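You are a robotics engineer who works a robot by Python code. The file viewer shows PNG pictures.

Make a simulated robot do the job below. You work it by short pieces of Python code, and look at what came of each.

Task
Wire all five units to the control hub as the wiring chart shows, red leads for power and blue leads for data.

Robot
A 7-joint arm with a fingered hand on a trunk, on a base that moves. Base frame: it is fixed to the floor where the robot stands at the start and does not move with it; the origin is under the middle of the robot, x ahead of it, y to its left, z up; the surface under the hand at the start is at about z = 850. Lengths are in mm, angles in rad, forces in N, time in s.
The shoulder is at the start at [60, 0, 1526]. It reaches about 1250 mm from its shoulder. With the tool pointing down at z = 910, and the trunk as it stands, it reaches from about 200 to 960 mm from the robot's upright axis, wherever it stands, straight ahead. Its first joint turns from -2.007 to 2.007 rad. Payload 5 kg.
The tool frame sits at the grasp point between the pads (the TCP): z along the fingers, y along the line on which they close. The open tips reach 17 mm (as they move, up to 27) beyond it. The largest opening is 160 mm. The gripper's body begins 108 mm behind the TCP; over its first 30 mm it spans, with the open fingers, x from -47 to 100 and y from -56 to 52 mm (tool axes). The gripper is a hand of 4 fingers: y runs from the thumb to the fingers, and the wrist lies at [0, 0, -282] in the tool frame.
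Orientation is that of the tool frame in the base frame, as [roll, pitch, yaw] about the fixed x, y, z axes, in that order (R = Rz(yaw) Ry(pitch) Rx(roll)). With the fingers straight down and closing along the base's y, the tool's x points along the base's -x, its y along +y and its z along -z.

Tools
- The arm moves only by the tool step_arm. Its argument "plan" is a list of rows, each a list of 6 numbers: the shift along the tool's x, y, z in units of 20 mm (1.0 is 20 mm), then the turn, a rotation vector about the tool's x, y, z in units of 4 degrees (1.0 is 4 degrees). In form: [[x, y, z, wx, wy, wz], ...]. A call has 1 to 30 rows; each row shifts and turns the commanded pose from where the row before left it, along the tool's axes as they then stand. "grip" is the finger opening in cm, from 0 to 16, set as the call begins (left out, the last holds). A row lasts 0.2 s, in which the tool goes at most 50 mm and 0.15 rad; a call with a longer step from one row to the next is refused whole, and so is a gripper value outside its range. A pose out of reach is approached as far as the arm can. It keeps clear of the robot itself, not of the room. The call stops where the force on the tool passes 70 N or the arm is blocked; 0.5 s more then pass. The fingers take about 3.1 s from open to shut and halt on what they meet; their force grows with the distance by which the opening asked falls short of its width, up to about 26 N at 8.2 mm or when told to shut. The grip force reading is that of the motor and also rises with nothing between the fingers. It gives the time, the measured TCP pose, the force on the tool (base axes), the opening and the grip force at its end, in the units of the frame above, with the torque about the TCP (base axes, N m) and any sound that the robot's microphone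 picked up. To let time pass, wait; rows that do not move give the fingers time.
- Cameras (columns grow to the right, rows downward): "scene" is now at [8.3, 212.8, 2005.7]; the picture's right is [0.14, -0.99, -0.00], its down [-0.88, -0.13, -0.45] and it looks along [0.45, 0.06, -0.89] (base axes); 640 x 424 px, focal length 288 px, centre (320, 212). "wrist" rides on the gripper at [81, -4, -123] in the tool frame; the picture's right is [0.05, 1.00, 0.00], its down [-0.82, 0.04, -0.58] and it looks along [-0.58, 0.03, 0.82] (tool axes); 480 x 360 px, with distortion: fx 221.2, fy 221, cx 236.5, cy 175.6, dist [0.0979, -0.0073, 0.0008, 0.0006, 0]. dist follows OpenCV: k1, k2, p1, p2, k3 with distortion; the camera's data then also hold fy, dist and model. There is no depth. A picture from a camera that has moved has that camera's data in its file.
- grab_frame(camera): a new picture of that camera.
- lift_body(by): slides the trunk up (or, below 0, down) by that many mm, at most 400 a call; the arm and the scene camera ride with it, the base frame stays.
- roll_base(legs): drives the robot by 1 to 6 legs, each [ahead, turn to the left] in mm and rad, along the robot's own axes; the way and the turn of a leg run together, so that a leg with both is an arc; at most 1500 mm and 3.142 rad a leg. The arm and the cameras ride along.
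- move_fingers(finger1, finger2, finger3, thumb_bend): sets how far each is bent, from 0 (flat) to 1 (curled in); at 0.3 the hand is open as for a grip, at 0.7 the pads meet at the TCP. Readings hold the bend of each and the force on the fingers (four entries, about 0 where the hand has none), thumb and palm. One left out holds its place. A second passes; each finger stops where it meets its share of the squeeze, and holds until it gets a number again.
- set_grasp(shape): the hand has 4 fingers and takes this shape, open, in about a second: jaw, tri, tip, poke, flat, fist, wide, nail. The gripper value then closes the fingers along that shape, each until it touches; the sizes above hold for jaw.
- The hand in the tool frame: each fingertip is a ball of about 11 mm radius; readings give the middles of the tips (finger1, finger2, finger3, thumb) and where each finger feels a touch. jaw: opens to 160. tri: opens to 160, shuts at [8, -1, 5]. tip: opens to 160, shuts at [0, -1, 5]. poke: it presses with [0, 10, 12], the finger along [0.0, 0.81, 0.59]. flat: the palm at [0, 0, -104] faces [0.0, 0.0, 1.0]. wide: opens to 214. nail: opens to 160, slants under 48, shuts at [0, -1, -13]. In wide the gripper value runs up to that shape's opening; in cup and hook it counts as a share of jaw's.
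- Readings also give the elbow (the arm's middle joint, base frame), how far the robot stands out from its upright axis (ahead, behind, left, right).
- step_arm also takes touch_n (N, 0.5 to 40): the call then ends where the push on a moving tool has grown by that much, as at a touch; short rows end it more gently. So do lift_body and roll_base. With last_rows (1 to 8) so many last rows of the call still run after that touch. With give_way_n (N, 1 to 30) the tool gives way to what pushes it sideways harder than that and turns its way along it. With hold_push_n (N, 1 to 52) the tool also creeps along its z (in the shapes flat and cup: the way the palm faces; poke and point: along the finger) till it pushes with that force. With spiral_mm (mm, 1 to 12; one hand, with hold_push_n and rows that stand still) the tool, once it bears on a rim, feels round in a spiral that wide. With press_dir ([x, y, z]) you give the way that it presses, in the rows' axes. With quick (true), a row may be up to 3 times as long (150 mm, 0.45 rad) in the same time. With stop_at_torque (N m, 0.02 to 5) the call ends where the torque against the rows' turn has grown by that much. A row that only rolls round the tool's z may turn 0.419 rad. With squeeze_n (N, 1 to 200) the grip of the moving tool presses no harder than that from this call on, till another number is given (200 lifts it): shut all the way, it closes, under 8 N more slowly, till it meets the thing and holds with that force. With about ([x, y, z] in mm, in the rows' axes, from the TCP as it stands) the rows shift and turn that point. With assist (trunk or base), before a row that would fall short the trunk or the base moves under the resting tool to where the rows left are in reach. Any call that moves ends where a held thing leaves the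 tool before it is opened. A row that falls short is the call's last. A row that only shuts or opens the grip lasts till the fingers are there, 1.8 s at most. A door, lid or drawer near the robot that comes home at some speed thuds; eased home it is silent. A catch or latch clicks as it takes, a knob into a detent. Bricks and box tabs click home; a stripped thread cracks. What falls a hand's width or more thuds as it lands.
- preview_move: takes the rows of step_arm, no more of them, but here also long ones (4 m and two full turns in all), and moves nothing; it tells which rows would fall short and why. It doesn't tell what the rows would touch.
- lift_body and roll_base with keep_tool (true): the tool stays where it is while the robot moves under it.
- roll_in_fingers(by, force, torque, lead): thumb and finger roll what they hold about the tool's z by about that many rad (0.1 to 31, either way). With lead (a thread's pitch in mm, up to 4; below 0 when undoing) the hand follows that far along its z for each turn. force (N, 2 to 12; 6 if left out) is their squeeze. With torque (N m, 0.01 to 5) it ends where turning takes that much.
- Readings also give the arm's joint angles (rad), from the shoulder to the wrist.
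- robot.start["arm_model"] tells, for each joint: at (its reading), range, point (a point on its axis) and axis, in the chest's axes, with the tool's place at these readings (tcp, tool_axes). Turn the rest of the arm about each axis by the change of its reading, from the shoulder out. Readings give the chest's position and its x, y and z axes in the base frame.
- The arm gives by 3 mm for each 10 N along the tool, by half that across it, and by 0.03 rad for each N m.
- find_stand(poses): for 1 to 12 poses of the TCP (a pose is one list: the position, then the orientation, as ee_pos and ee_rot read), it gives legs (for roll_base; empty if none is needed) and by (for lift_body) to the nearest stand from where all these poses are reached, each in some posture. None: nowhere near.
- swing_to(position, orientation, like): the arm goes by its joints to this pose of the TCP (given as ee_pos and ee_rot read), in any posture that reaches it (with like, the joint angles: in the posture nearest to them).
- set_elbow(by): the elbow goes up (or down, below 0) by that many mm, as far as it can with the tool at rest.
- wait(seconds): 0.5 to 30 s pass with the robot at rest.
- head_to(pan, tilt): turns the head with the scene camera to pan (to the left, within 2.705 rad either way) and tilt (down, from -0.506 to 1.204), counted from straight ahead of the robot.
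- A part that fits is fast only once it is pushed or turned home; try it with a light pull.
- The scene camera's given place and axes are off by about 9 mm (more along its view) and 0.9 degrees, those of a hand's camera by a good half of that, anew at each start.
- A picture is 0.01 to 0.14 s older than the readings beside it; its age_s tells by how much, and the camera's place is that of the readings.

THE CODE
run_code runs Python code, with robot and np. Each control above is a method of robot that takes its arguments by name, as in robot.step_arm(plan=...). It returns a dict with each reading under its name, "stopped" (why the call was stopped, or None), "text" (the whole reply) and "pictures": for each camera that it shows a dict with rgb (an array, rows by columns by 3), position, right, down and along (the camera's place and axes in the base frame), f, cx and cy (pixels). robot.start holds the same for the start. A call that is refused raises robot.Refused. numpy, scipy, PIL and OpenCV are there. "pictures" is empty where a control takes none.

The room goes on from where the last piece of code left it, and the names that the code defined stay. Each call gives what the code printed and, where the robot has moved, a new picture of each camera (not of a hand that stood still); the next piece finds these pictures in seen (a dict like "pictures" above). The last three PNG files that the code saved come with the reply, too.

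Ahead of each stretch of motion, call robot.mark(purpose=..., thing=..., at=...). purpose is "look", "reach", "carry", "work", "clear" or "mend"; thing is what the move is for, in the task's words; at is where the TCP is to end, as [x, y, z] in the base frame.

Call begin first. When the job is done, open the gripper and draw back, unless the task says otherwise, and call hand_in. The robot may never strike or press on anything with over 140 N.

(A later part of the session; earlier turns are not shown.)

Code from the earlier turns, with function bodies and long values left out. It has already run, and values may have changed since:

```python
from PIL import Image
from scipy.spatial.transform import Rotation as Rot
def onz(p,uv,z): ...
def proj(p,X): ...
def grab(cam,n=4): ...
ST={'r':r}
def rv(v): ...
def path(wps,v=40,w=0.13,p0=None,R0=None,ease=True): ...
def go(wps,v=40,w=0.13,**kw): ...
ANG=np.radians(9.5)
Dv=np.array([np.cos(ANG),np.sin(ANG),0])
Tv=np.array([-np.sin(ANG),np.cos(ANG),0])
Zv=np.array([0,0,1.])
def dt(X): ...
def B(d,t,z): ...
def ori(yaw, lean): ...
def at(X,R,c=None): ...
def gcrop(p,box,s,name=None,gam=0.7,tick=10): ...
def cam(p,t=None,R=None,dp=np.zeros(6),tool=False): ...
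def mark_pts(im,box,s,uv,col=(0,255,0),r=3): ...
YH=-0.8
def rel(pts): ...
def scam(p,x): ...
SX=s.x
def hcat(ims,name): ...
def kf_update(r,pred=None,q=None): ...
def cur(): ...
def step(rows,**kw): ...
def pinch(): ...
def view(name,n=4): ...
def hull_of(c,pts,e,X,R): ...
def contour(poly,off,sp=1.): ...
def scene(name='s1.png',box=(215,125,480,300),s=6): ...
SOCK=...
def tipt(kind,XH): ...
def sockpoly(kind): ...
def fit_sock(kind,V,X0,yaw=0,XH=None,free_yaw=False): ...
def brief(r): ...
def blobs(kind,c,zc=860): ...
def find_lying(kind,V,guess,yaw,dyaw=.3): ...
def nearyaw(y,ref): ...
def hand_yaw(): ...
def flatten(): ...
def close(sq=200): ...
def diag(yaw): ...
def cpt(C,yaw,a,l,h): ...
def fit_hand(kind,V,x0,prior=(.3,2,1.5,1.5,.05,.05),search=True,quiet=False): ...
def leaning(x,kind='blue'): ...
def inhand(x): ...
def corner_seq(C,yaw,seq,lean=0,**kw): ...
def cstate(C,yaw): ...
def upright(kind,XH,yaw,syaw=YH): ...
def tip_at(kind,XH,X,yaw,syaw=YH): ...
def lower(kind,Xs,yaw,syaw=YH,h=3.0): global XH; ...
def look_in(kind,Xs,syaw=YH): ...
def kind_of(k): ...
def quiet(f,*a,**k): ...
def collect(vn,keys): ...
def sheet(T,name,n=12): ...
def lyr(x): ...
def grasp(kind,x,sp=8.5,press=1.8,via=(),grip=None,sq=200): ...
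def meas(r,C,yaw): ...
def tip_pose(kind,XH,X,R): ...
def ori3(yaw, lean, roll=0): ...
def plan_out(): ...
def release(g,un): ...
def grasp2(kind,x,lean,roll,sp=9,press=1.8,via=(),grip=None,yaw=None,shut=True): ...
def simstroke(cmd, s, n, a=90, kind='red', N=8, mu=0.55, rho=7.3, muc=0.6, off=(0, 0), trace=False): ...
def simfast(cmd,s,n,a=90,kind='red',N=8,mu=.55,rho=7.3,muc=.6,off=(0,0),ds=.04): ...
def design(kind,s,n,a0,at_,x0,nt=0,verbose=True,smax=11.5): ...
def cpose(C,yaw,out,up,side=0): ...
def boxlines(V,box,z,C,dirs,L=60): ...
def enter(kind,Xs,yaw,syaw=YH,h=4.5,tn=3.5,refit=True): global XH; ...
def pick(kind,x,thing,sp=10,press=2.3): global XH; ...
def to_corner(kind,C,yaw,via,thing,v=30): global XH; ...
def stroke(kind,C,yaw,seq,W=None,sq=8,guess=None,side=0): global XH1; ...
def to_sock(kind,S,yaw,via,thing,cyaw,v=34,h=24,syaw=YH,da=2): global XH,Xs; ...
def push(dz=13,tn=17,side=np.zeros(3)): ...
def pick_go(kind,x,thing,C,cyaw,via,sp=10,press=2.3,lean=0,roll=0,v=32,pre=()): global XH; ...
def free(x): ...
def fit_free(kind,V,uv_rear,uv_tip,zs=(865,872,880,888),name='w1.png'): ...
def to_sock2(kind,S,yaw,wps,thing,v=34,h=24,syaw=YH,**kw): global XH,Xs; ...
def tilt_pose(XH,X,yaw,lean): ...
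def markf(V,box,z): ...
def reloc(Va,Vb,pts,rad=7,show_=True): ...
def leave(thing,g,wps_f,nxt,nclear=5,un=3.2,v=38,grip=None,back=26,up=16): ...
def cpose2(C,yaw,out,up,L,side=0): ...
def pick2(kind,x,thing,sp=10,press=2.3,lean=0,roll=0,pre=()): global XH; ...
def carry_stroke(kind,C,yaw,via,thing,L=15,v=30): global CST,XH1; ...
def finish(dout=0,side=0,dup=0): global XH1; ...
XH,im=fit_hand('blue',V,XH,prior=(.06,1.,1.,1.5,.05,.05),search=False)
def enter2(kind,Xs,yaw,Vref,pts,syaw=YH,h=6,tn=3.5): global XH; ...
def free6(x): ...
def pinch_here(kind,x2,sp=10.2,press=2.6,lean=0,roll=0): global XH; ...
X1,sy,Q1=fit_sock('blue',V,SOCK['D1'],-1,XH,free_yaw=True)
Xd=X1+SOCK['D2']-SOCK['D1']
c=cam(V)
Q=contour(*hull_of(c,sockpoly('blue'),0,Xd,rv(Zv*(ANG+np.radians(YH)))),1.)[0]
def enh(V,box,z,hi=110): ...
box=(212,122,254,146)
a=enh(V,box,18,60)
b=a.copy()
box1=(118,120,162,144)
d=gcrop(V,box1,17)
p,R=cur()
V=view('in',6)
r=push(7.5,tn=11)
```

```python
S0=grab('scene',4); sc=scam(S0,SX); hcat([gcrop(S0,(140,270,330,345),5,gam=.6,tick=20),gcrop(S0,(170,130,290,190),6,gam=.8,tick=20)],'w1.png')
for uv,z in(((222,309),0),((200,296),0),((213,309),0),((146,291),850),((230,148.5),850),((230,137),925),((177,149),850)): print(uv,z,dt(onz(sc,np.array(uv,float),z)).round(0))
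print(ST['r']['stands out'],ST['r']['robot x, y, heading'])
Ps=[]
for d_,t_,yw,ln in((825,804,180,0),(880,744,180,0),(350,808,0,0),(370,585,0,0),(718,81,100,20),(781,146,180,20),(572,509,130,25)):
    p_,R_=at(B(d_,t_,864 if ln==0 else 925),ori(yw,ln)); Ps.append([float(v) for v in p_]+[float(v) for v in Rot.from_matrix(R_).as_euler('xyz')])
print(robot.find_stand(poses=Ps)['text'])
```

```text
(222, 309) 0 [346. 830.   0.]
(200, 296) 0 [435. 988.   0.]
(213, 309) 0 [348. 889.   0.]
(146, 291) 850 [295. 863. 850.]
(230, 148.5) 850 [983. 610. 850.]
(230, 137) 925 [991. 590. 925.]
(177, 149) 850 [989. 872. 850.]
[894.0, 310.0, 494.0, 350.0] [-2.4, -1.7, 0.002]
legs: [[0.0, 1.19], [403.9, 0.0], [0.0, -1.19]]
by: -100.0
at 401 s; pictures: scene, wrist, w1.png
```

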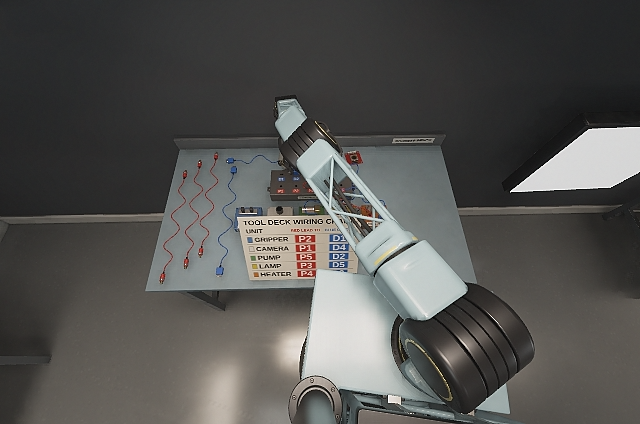

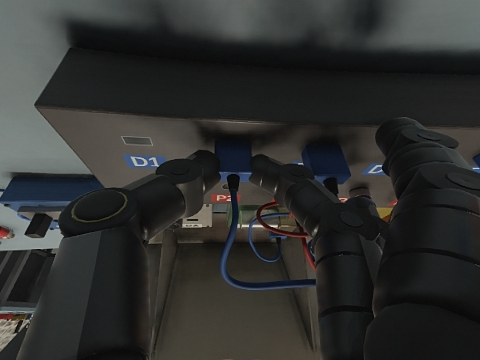

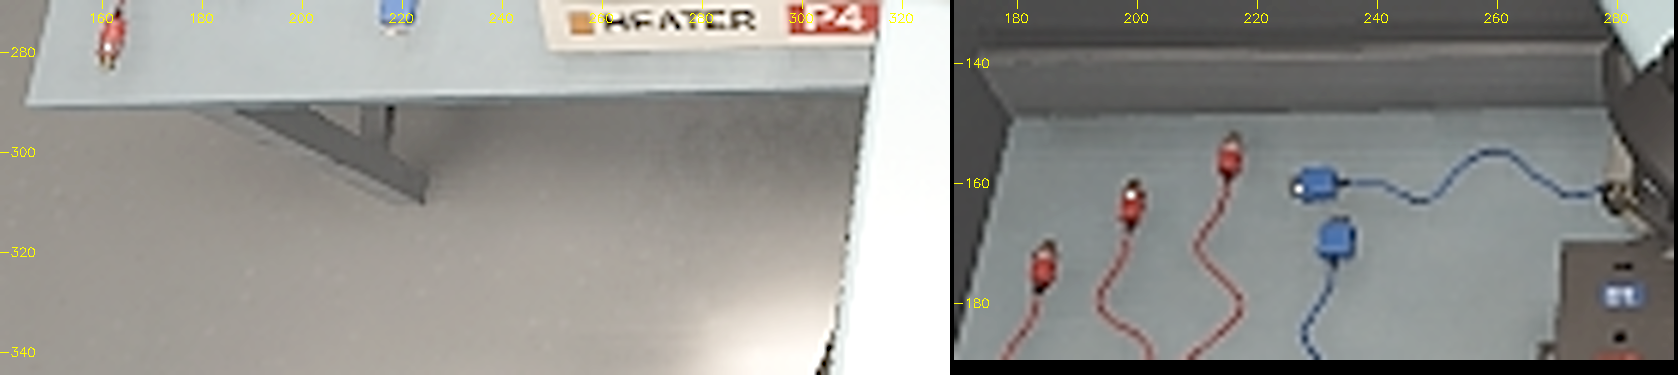

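```python
import inspect
S=grab('scene',3); gcrop(S,(60,60,480,330),4,'s1.png',gam=.9,tick=20)
```

```text
at 401 s; pictures: s1.png
```

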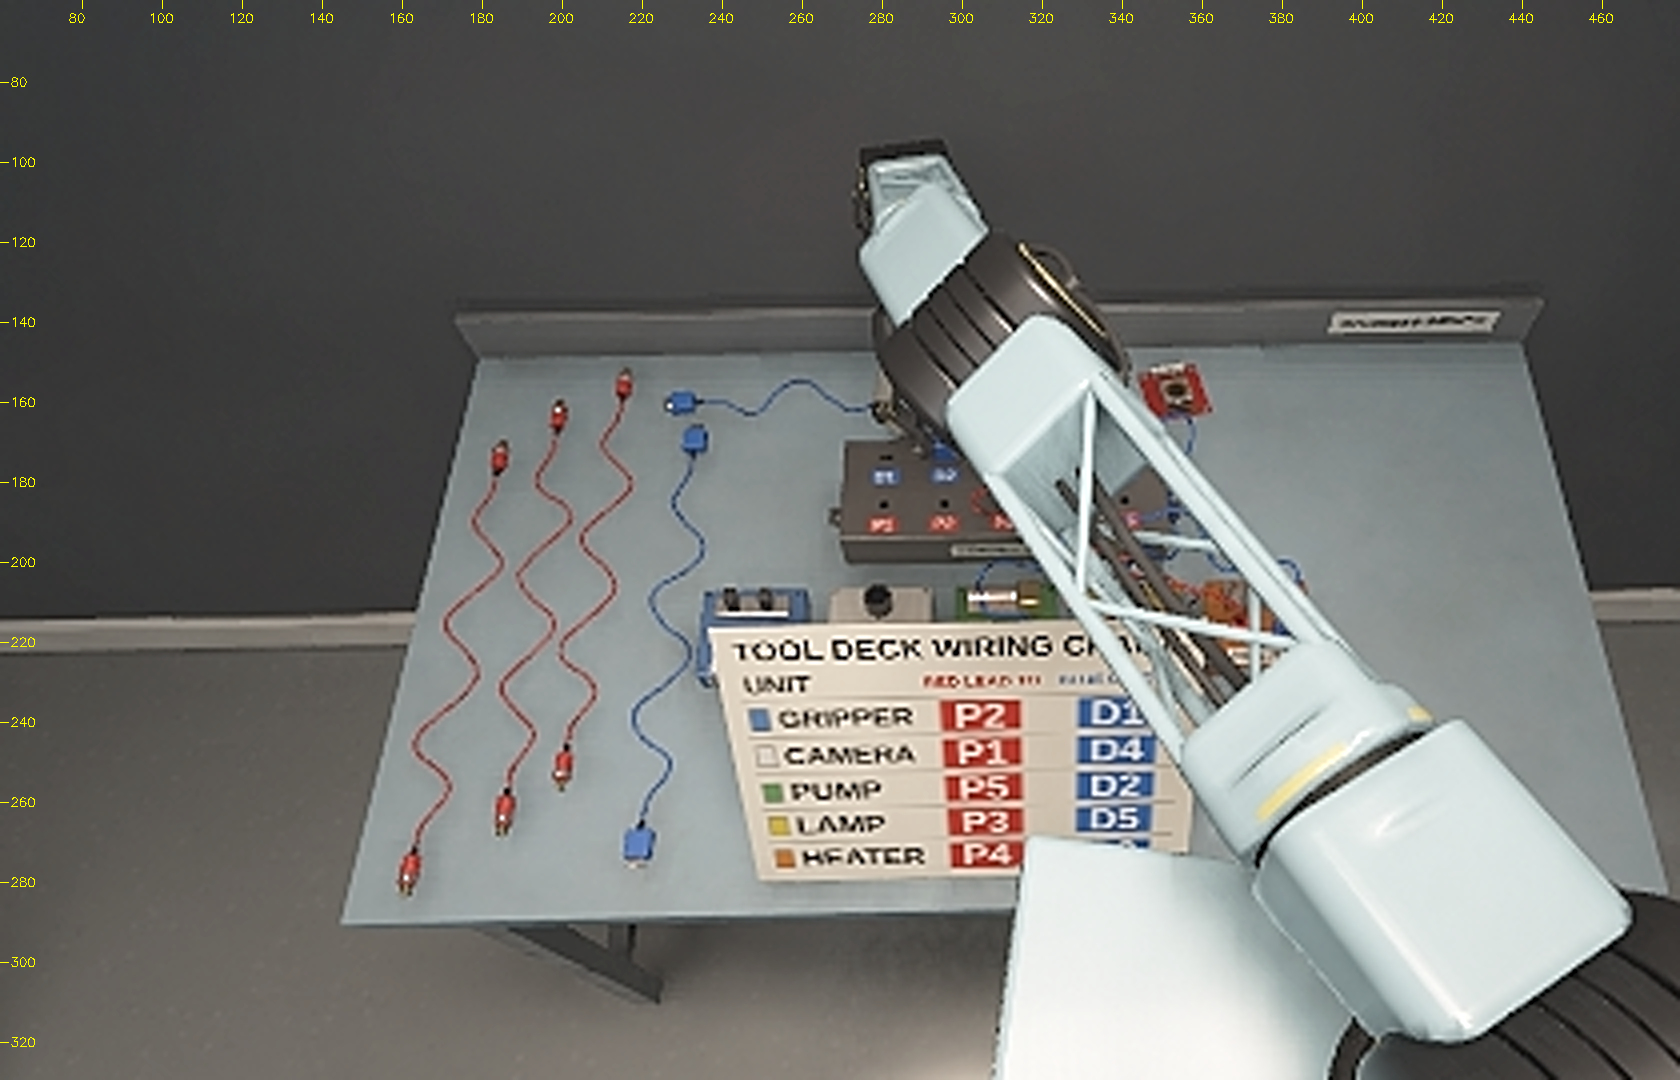

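```python
V=view('now',3); gcrop(V,(0,0,480,360),3,'w1.png',gam=.6,tick=40)
gcrop(S,(0,0,640,424),2.2,'s1.png',gam=.7,tick=40)
print(robot.start['text'])
```

```text
time_s: 0.0
ee_pos: [534.3, -280.5, 1162.6]
ee_rot: [3.14, 0.0, -3.141]
force: [-0.6, -0.6, -0.9]
ft_torque: [0.0, 0.03, -0.04]
opening: 159.9
grasp_force: 0.0
shape: jaw
bend: [0.3, 0.3, 0.3, 0.3]
finger forces: [0.0, 0.0, 0.0, 0.0, 0.0, 0.0]
fingertips: [[30.2, 90.4, 7.0], [-0.3, 90.1, 7.0], [-29.3, 89.9, 7.0], [-0.5, -91.9, 3.9]]
joint angles: [0.721, 0.745, 0.223, 2.087, -0.449, 0.353, -1.702]
elbow: [343.9, -237.7, 1862.4]
trunk travel left (down, up): [-881.0, 109.0]
robot x, y, heading: [-2.4, -1.7, 0.002]
stands out: [593.0, 310.0, 350.0, 388.0]
chest position: [-0.0, 1.4, 1524.6]
chest axes: [[1.0, 0.0, -0.0001], [0.0, 1.0, 0.0001], [0.0001, -0.0001, 1.0]]
head pan, tilt: [0.141, 1.1]
at 401 s; pictures: w1.png, s1.png
```

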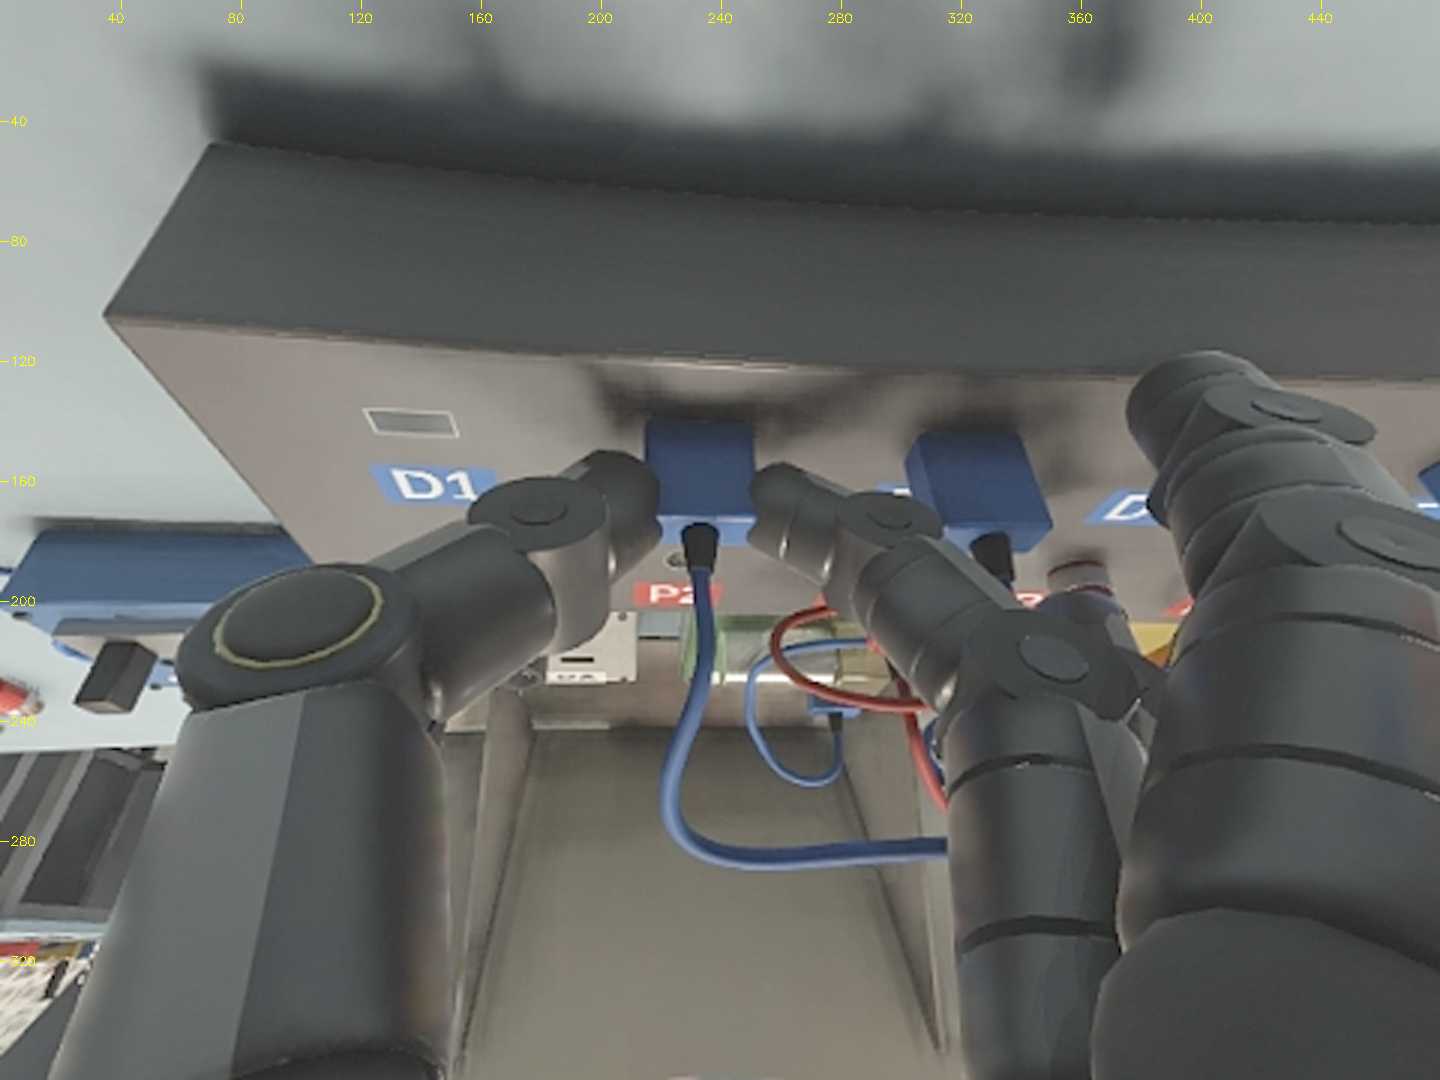

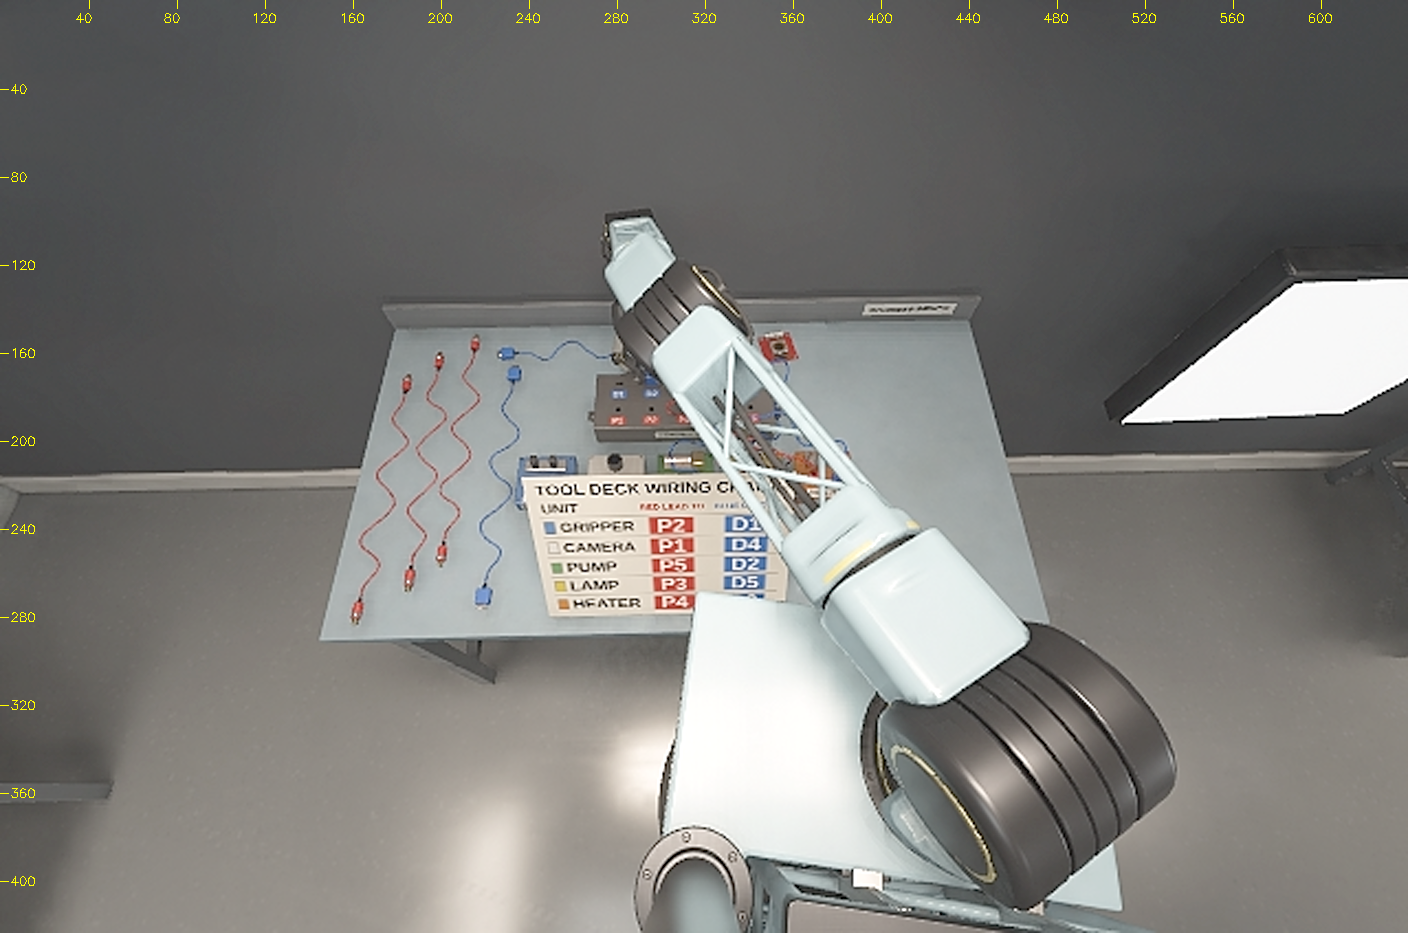

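```python
def mapped(pose,ds,ts,hd):
    # pose as seen from a stand at bench (ds,ts), heading hd (rad, bench) -> same robot-relative pose at the present stand
    x,y,h=ST['r']['robot x, y, heading']; Q=rv(Zv*(h-ANG-hd)); p,R=pose
    return (Q@(p-B(ds,ts,0))+[x,y,0],Q@R)
def aslist(pose): return [float(v) for v in pose[0]]+[float(v) for v in Rot.from_matrix(pose[1]).as_euler('xyz')]
tests=[at(B(363,585,860),ori(0,0)),at(B(344,808,860),ori(0,0)),at(B(829,804,860),ori(180,0)),at(B(884,744,860),ori(180,0)),at(B(717,81,930),ori(98,25)),at(B(780,146,930),ori(180,22)),at(B(568,240,905),ori(135,25)),at(B(571,460,905),ori(180,18)),at(B(815,398,905),ori(205,7)),at(B(528,543,882),ori(-35,7)),at(B(640,540,882),ori(212,7)),at(B(675,398,905),ori(-35,7))]
for ds,ts in[(0,440),(0,400),(-40,440)]:
    r_=robot.find_stand(poses=[aslist(mapped(q,ds,ts,0)) for q in tests]); print(ds,ts,r_['text'][:200])
wps=[at(B(787,279,980),cur()[1]),at(B(745,280,1080),ori(150,10)),at(B(600,200,1170),ori(70,0)),at(np.array([430,145,1170.]),ori(-9.5,0))]
rows,poses=path(wps,v=38); print(len(rows)); print(robot.preview_move(plan=rows[:30])['text'])
```

```text
0 440 legs: [[225.0, 0.0]]
by: 0.0
0 400 legs: [[0.0, 0.321], [237.2, 0.0], [0.0, -0.321]]
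by: 0.0
-40 440 legs: [[225.0, 0.0]]
by: 0.0
29
every row is in reach
fingertips at the last pose, as now bent (base frame): [[399.0, 240.0, 1168.0], [429.0, 162.0, 1166.0], [459.0, 240.0, 1168.0], [429.0, 125.0, 1169.0]]
at 401 s; pictures: scene, wrist
```

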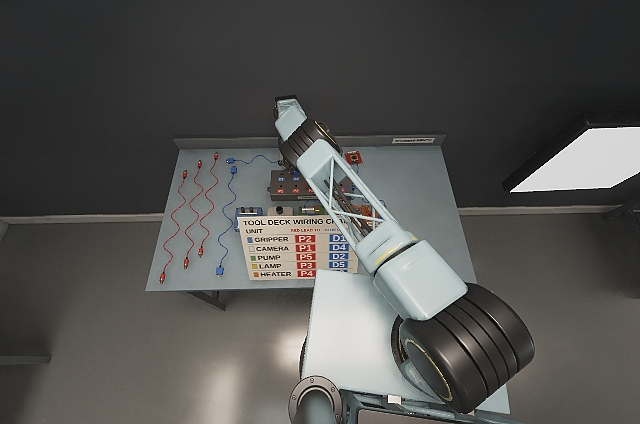

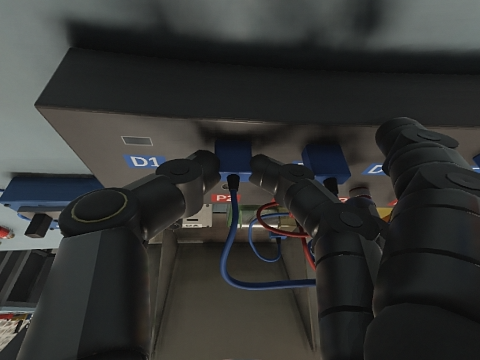

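```python
nm=['L4near','L1near','L1far','L2far','P5','D4','PuP','GD','hubBL','grFL','grBL','hubFL']
for n_,q in zip(nm,tests):
    r_=robot.find_stand(poses=[aslist(mapped(q,0,440,0))]); print(n_,r_['text'].replace('\n',' ')[:120])
```

```text
L4near legs: [] by: 0.0
L1near legs: [] by: 0.0
L1far legs: [[0.0, 0.464], [167.7, 0.0], [0.0, -0.464]] by: 0.0
L2far legs: [[0.0, 0.464], [167.7, 0.0], [0.0, -0.464]] by: -100.0
P5 legs: [[0.0, -0.785], [106.1, 0.0], [0.0, 0.785]] by: -100.0
D4 legs: [[150.0, 0.0]] by: -100.0
PuP legs: [] by: 0.0
GD legs: [] by: 0.0
hubBL legs: [[75.0, 0.0]] by: -100.0
grFL legs: [] by: 0.0
grBL legs: [] by: 0.0
hubFL legs: [] by: 0.0
at 401 s; pictures: scene, wrist
```

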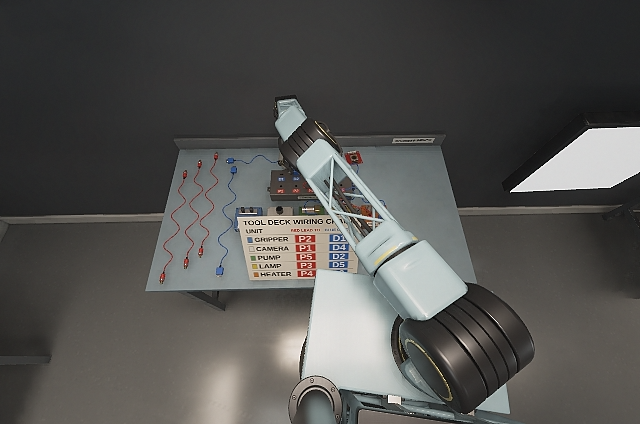

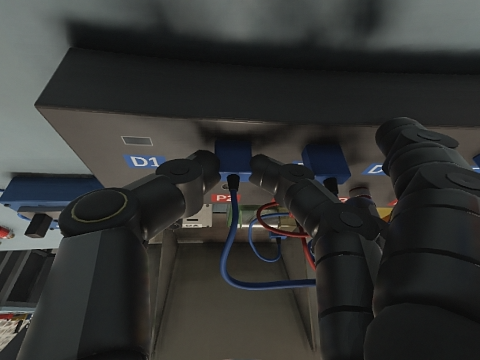

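```python
PICS=[]
_step=step
def step(rows,**kw):
    r=_step(rows,**kw); PICS.append(r.get('pictures')); del PICS[:-6]; return r
r=leave("pump's blue plug in D2",3.2,[at(B(760,280,1075),ori(165,12)),at(B(610,200,1170),ori(80,0)),at(np.array([420,145,1170.]),ori(-9.5,0))],"blue lead for the gripper unit",nclear=8,back=14,up=28,grip=3.4)
if r: 
    print([list(p.keys()) if p else None for p in PICS])
    pp=[p for p in PICS if p and 'wrist' in p]
    if len(pp)>=2: gcrop(pp[-2]['wrist'],(0,0,480,360),2.5,'w1.png',gam=.6,tick=40)
    S=scene()
```

```text
stopped None | time_s 403.1 | force [0.2, 0.2, -0.7] | mean force [0.12, -0.13, 0.56] | opening 31.8 | finger forces [0.0, 0.0, 0.0, 0.1, 0.1, 0.0] | 
stopped None | time_s 410.1 | force [-0.7, -0.7, 0.0] | opening 32.4 | finger forces [0.0, 0.0, 0.1, 0.1, 0.1, 0.0] | 
[-1.318, 1.03, -1.049, 2.489, -1.529, -0.838, 0.536] [207.8, 415.4, 1764.2] [ 436.45   73.48 1166.15]
[None, None, None, None]
at 410 s; pictures: scene, wrist, s1.png
```

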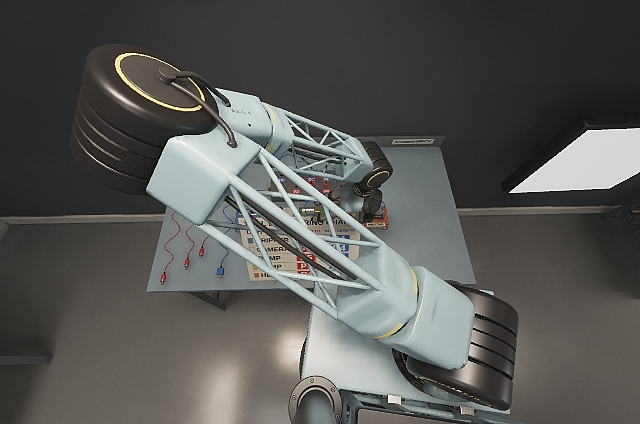

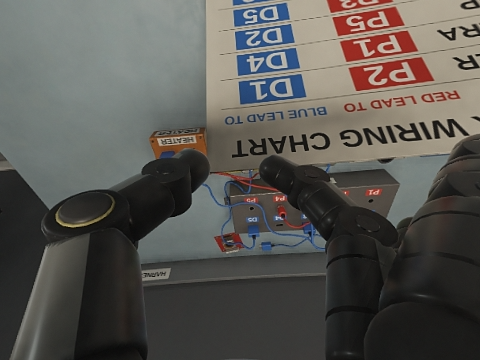

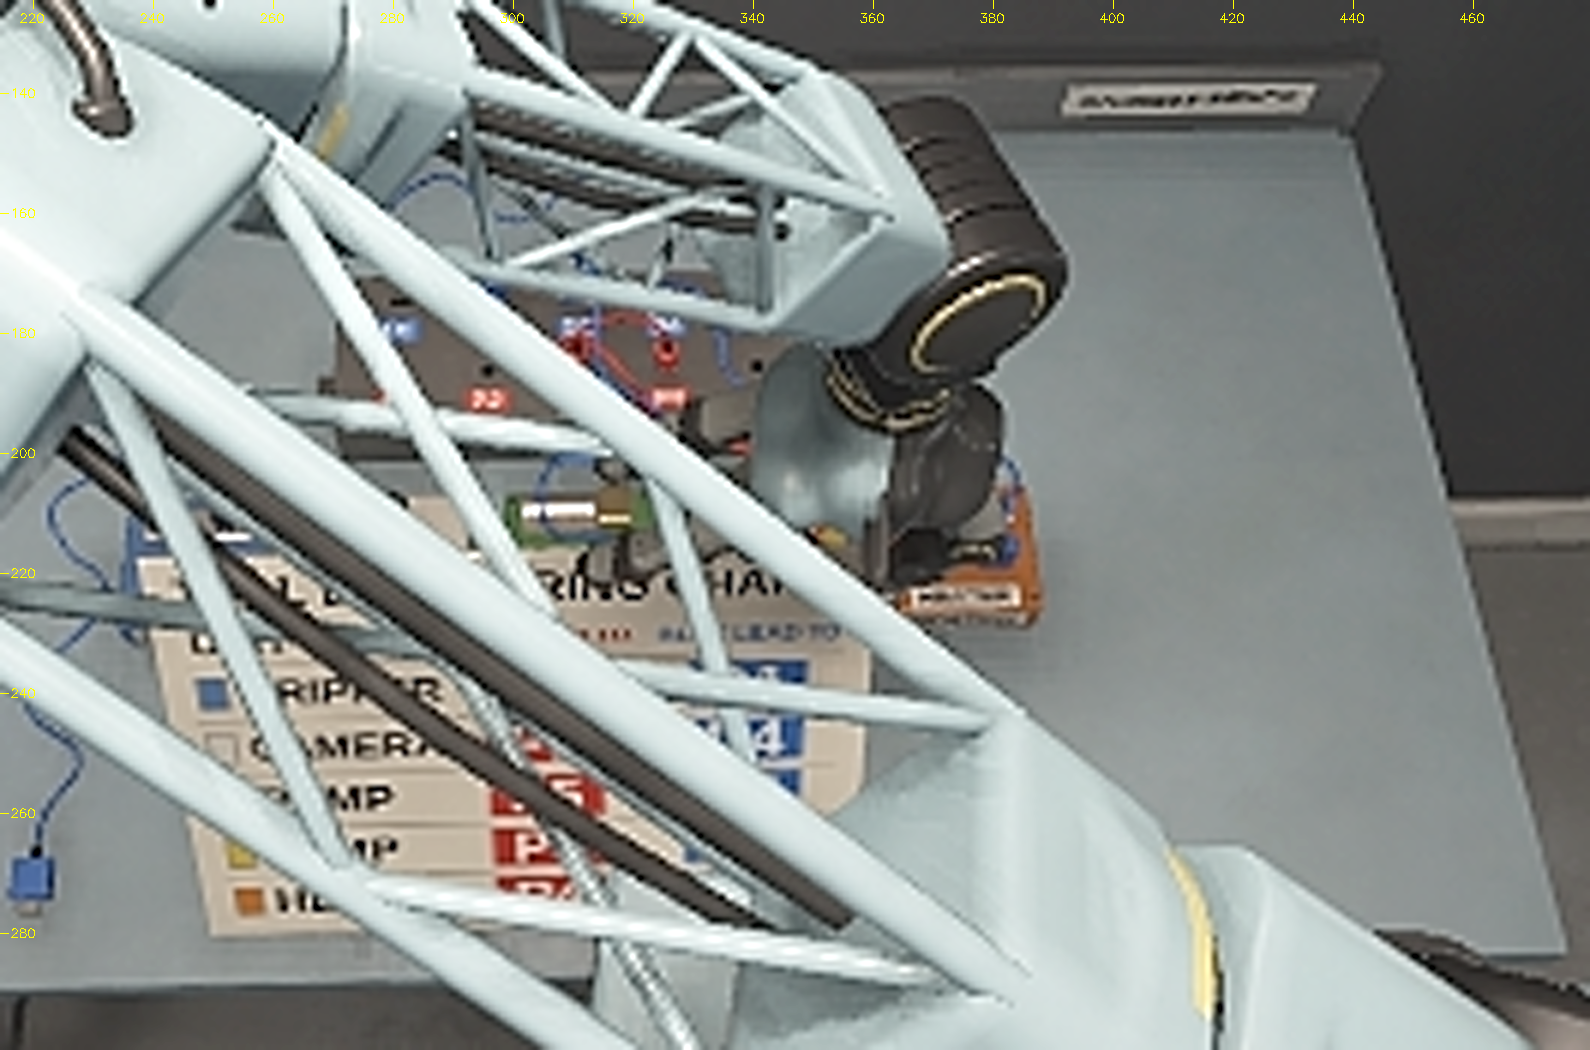

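```python
step=_step
robot.mark(purpose='reach',thing='the remaining leads on the left of the bench',at=[float(v) for v in B(452,585,1170)])
r=robot.roll_base(legs=[[0,1.661],[441,0],[0,-1.497]]); ST['r']=r; print(r['text'])
kf_update(r); print(pinch(),hand_yaw()); print('stand',dt(np.r_[r['robot x, y, heading'][:2],0]),np.degrees(r['robot x, y, heading'][2]-ANG))
V=view('a'); gcrop(V,(0,0,480,360),3,'w1.png',gam=.6,tick=40)
```

```text
time_s: 420.8
ee_pos: [348.5, 652.4, 1169.9]
ee_rot: [3.138, 0.001, -2.974]
force: [0.0, -0.7, 0.0]
ft_torque: [-0.01, 0.04, -0.05]
opening: 32.4
grasp_force: 0.0
shape: tip
bend: [0.01, 0.62, 0.02, 0.62]
finger forces: [0.0, 0.0, 0.0, 0.0, 0.0, 0.0]
fingertips: [[30.7, 125.6, -14.4], [-0.4, 26.5, 5.8], [-30.8, 124.4, -14.8], [0.1, -29.7, 3.4]]
joint angles: [-1.316, 1.028, -1.047, 2.487, -1.532, -0.838, 0.536]
elbow: [93.0, 886.2, 1762.4]
trunk travel left (down, up): [-878.0, 112.0]
robot x, y, heading: [-40.8, 437.7, 0.17]
stands out: [482.0, 310.0, 513.0, 350.0]
chest position: [-38.8, 439.3, 1523.7]
chest axes: [[0.9856, 0.1692, 0.0], [-0.1692, 0.9856, -0.0003], [0.0, 0.0003, 1.0]]
head pan, tilt: [0.141, 1.1]
[ 451.41  585.89 1165.02] 0.10468553406199163
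stand [ 32.   438.43   0.  ] 0.2402825172239949
at 421 s; pictures: scene, wrist, w1.png
```

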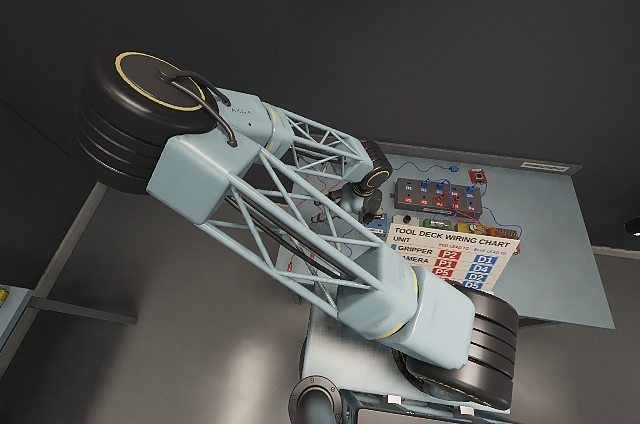

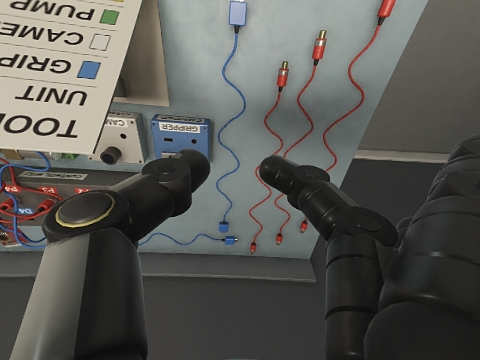

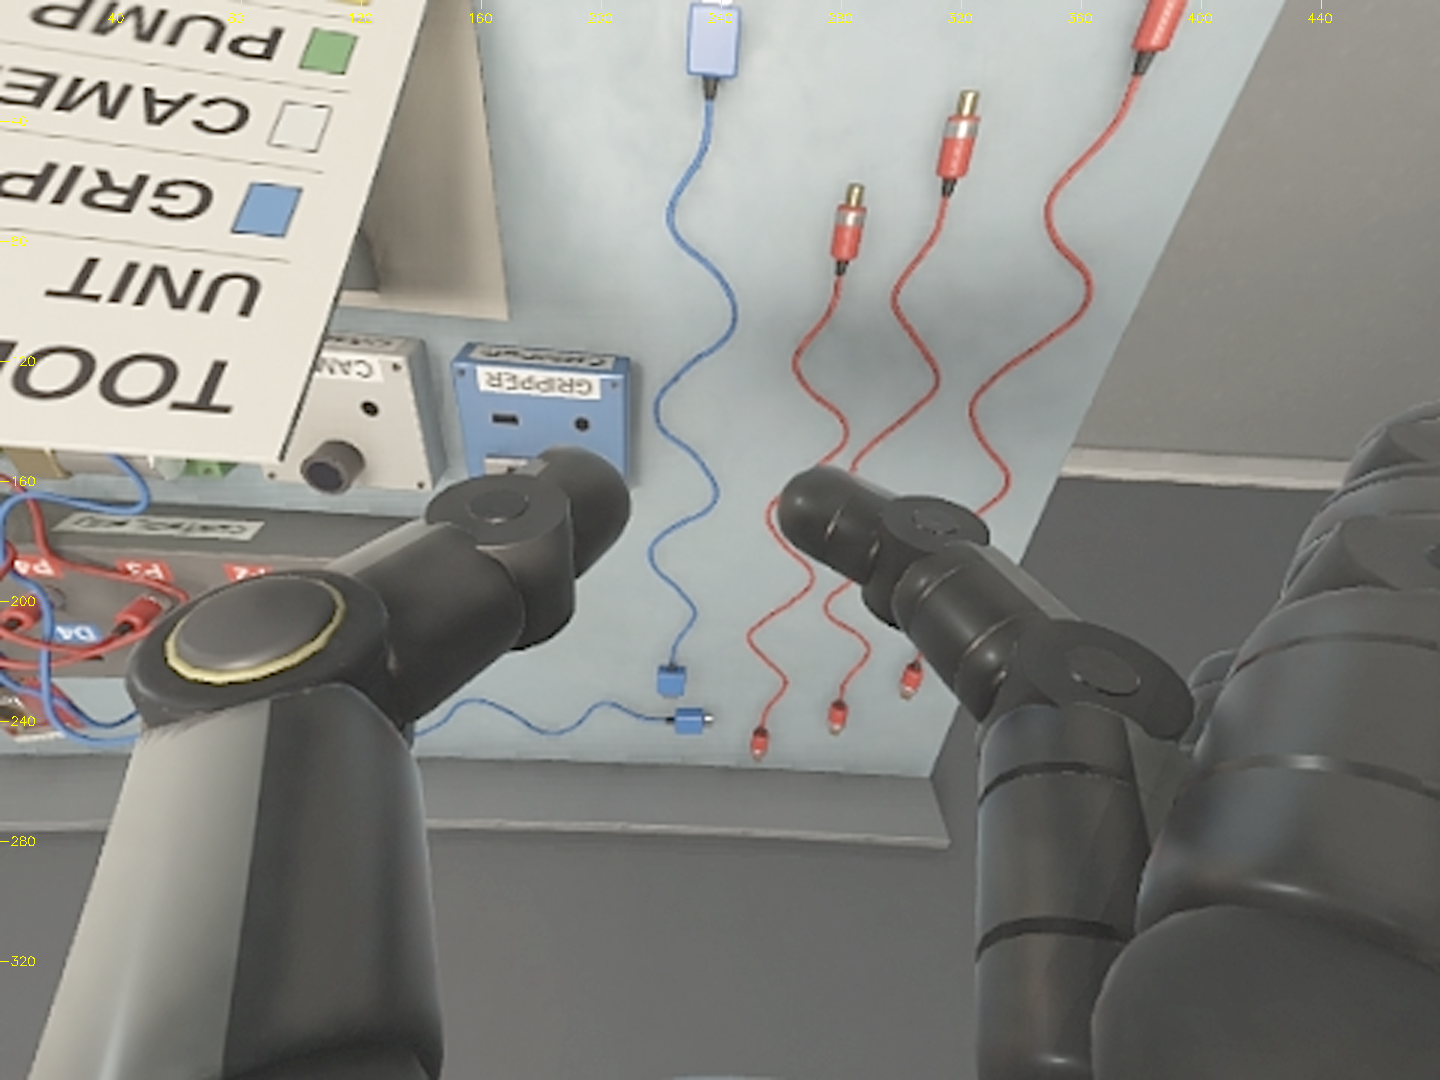

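```python
c=cam(V)
for nm_,uv in dict(GD=(168.3,139.3),GP=(193.7,141.2),CP=(123,136),grFL=(210.3,122.5),grFR=(151.2,118.8),camFL=(137,117),camBL=(143.5,162.5)).items(): print(nm_,dt(onz(c,np.array(uv,float),887.)))
print([b.round(0) for b in blobs('blue',c)]); print([b.round(0) for b in blobs('red',c)])
SOCK['GD']=B(571,460,887); SOCK['GP']=B(571.5,510,887); SOCK['CD']=B(569,325,887); SOCK['CP']=B(569.6,375,887)
o=[fit_sock(k,V,SOCK[n_],-.8) for k,n_ in(('blue','GD'),('red','GP'),('red','CP'))]
box=(110,105,220,170); im=gcrop(V,box,12)
for q in o: mark_pts(im,box,12,q[2],r=1)
Image.fromarray(im).save('w1.png')
```

```text
GD [570.89 462.47 887.  ]
GP [571.67 511.96 887.  ]
CP [570.09 377.87 887.  ]
grFL [530.46 545.27 887.  ]
grFR [531.18 436.36 887.  ]
camFL [529.76 411.54 887.  ]
camBL [628.43 405.3  887.  ]
[array([464., 338., 860.]), array([588., 459., 860.]), array([584., 526., 860.]), array([846., 578., 860.]), array([903., 598., 860.])]
[array([352., 806., 860.]), array([410., 724., 860.]), array([456., 672., 860.]), array([729., 111., 860.]), array([737., 151., 860.]), array([751., 176., 860.]), array([788.,  61., 860.]), array([785., 145., 860.]), array([814., 116., 860.]), array([828.,  84., 860.]), array([828., 802., 860.]), array([884., 742., 860.])]
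socket [570.84 461.76 887.  ] off map [-0.16  1.76] yaw -0.8 grow -0.24 n 35 score 8.1
socket [571.18 511.62 887.  ] off map [-0.32  1.62] yaw -0.8 grow -0.61 n 28 score 8.1
socket [569.65 377.67 887.  ] off map [0.05 2.67] yaw -0.8 grow -0.27 n 28 score 11.2
at 421 s; pictures: w1.png
```

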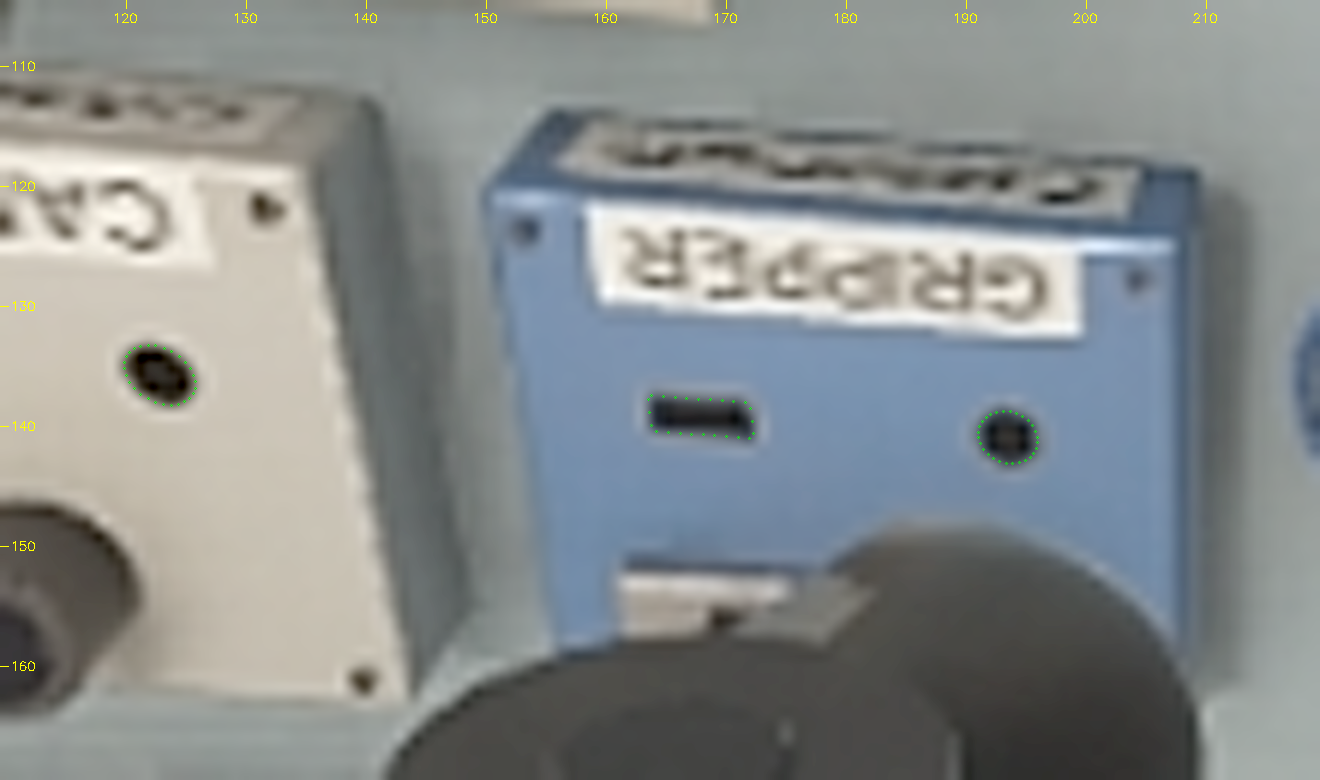

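```python
SOCK['GD']=o[0][0]; SOCK['GP']=o[1][0]; SOCK['CP']=o[2][0]+B(0,-.5,0); SOCK['CD']=SOCK['CP']+B(-.7,-49.9,0)
Dr_=rv(Zv*np.radians(YH))@Dv; Tr_=rv(Zv*np.radians(YH))@Tv
cen=(SOCK['GD']+SOCK['GP'])/2; G1=cen-35.8*Dr_+55.4*Tr_; G2=cen+61.9*Dr_+55.4*Tr_; print(dt(G1),dt(G2))
box=(140,108,220,170); im=boxlines(V,box,14,G1,[Dr_,-Tr_],L=111)
mark_pts(im,box,14,proj(c,np.array([G1-Zv*k for k in range(0,38,3)])),col=(255,255,0),r=1)
mark_pts(im,box,14,proj(c,np.array([G1-Tr_*110.8+Dr_*k for k in range(0,98,3)])),col=(255,255,0),r=1)
Image.fromarray(im).save('w1.png')
```

```text
[535.99 542.58 887.  ] [633.68 541.22 887.  ]
at 421 s; pictures: w1.png
```

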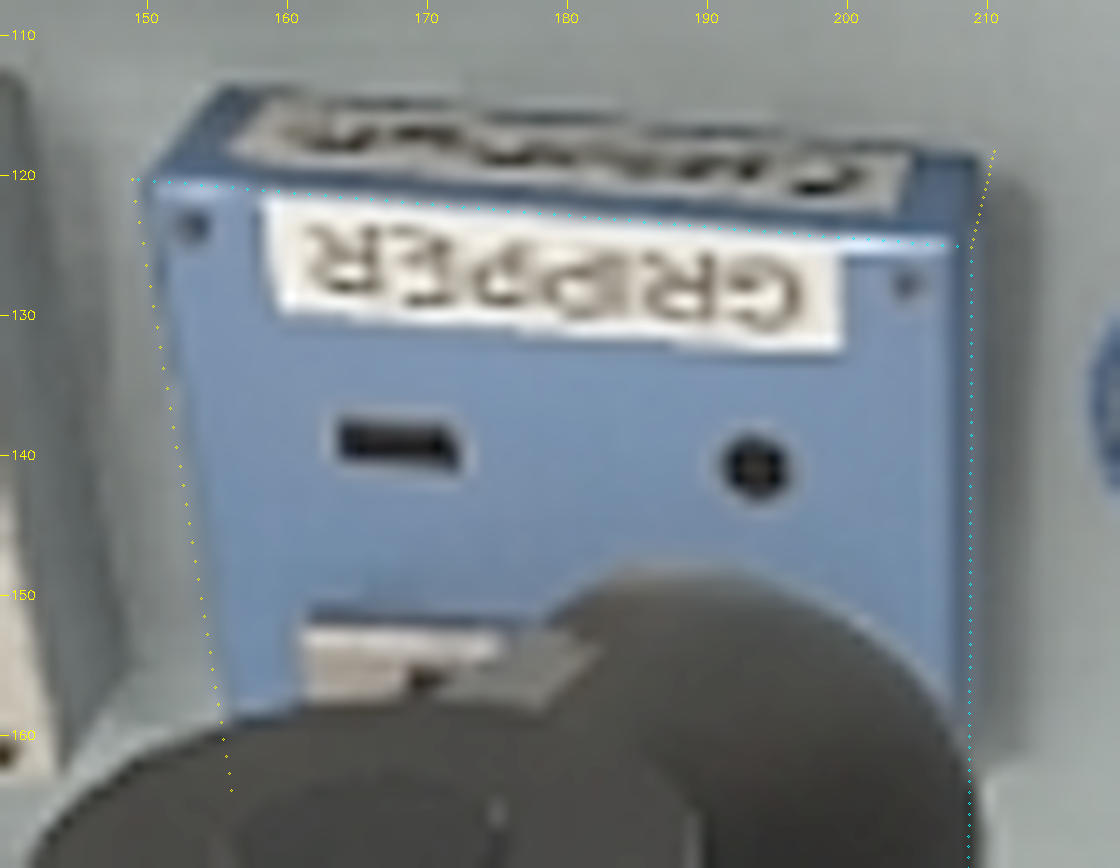

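```python
robot.mark(purpose='reach',thing="near plug of the gripper's blue lead",at=[float(v) for v in B(372,584,918)])
r=go([at(B(400,586,1030),ori(0,0)),at(B(380,584,918),ori(0,0))],v=40); brief(r); print(r['joint angles'],r['elbow'],pinch())
V=view('n'); x,im=find_lying('blue',V,np.array([363,584]),-180)
c=cam(V); box=(140,215,240,295); hcat([im,boxlines(V,box,9,G1,[Dr_,-Tr_,-Zv],L=38)],'w1.png')
for k,n_ in(('blue','GD'),('red','GP')): fit_sock(k,V,SOCK[n_],-.8)
```

```text
stopped None | time_s 422.8 | force [-0.4, 0.0, -0.6] | opening 32.4 | finger forces [0.0, 0.0, 0.0, 0.1, 0.0, 0.0] | 
[-1.281, 1.501, -0.635, 2.377, -0.843, -0.916, 0.26] [102.4, 945.8, 1508.0] [378.56 583.24 918.31]
lying blue rear d=379.4 t=584.8 heading -180.2 dz -0.2 rms 0.07 res 0.37
socket [569.52 470.46 887.  ] off map [-1.32  8.7 ] yaw -0.8 grow 0.02 n 51 score 0.7
socket [569.01 511.12 887.  ] off map [-2.17 -0.5 ] yaw -0.8 grow -0.54 n 28 score 8.2
at 423 s; pictures: scene, wrist, w1.png
```

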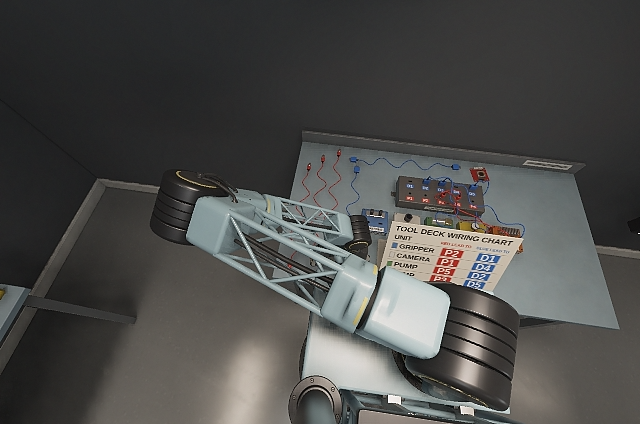

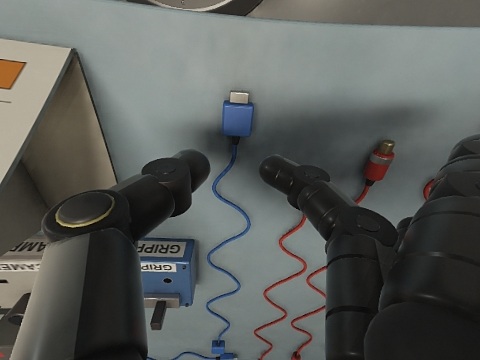

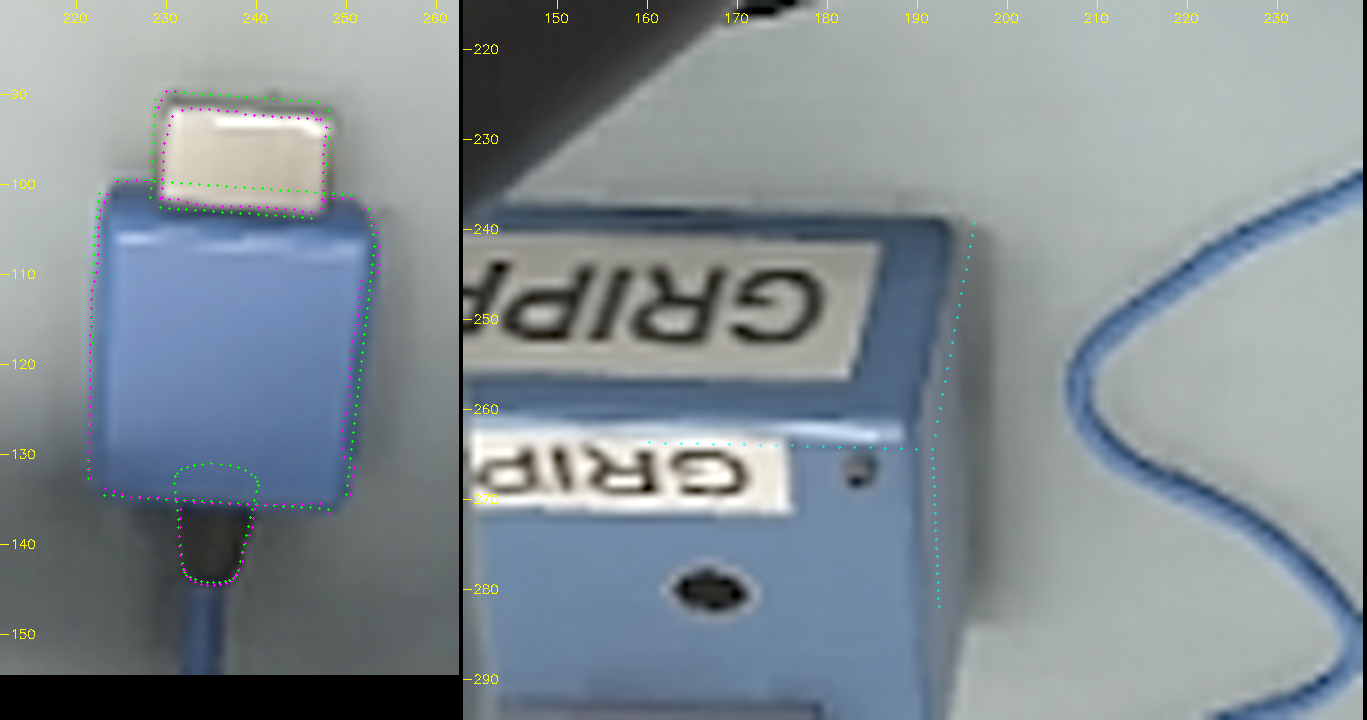

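```python
G1=B(535.6,541.6,887); G2=B(633.4,540.2,887)
r=pick2('blue',x,"near plug of the gripper's blue lead",sp=10.3,press=2.5,roll=.8)
if r: r=carry_stroke('blue',G1,-38,[at(B(440,578,925),ori(-16,5))],"near plug of the gripper's blue lead",L=14)
```

```text
at [369.17 585.39 871.75] [0.3, 0.4, -0.5]
lying blue rear d=380.5 t=584.2 heading -180.7 dz -0.3 rms 0.07 res 0.17
corr [ 1.03 -0.75  0.  ]
bench at [370.84 584.99 864.51] [None, None, None, [5.7, -33.2, 18.8]] True
stopped None | time_s 427.3 | force [0.6, -0.6, 4.5] | mean force [0.6, -1.93, 5.15] | opening 22.3 | finger forces [0.1, 22.6, 0.0, 0.1, 27.0, 0.0] | touch [None, [-0.4, 10.7, 5.6], None, [1.4, -17.4, 7.1]] | 
held 87.52246967243833 [ 8.43  6.83 -1.4 ] [ 0.33 -0.15]
stopped None | time_s 431.2 | force [-3.1, 1.7, 3.4] | opening 20.0 | finger forces [0.1, 6.2, 0.1, 0.0, 6.4, 0.0] | touch [None, [0.2, 11.2, 5.5], None, [-0.8, -14.7, 4.2]] | 
[-0.3, 16.0, 4.9] [0.2, -22.2, 2.8] [-0.878, 1.447, -0.555, 2.084, -0.944, -0.6, 0.754]
in hand a=53.4 s=8.2 n=2.8 y=-1.7 yaw=1.0 roll=1.7 (sd a 1.1, res 0.15)
at 431 s; pictures: scene, wrist, w0.png, w1.png
```

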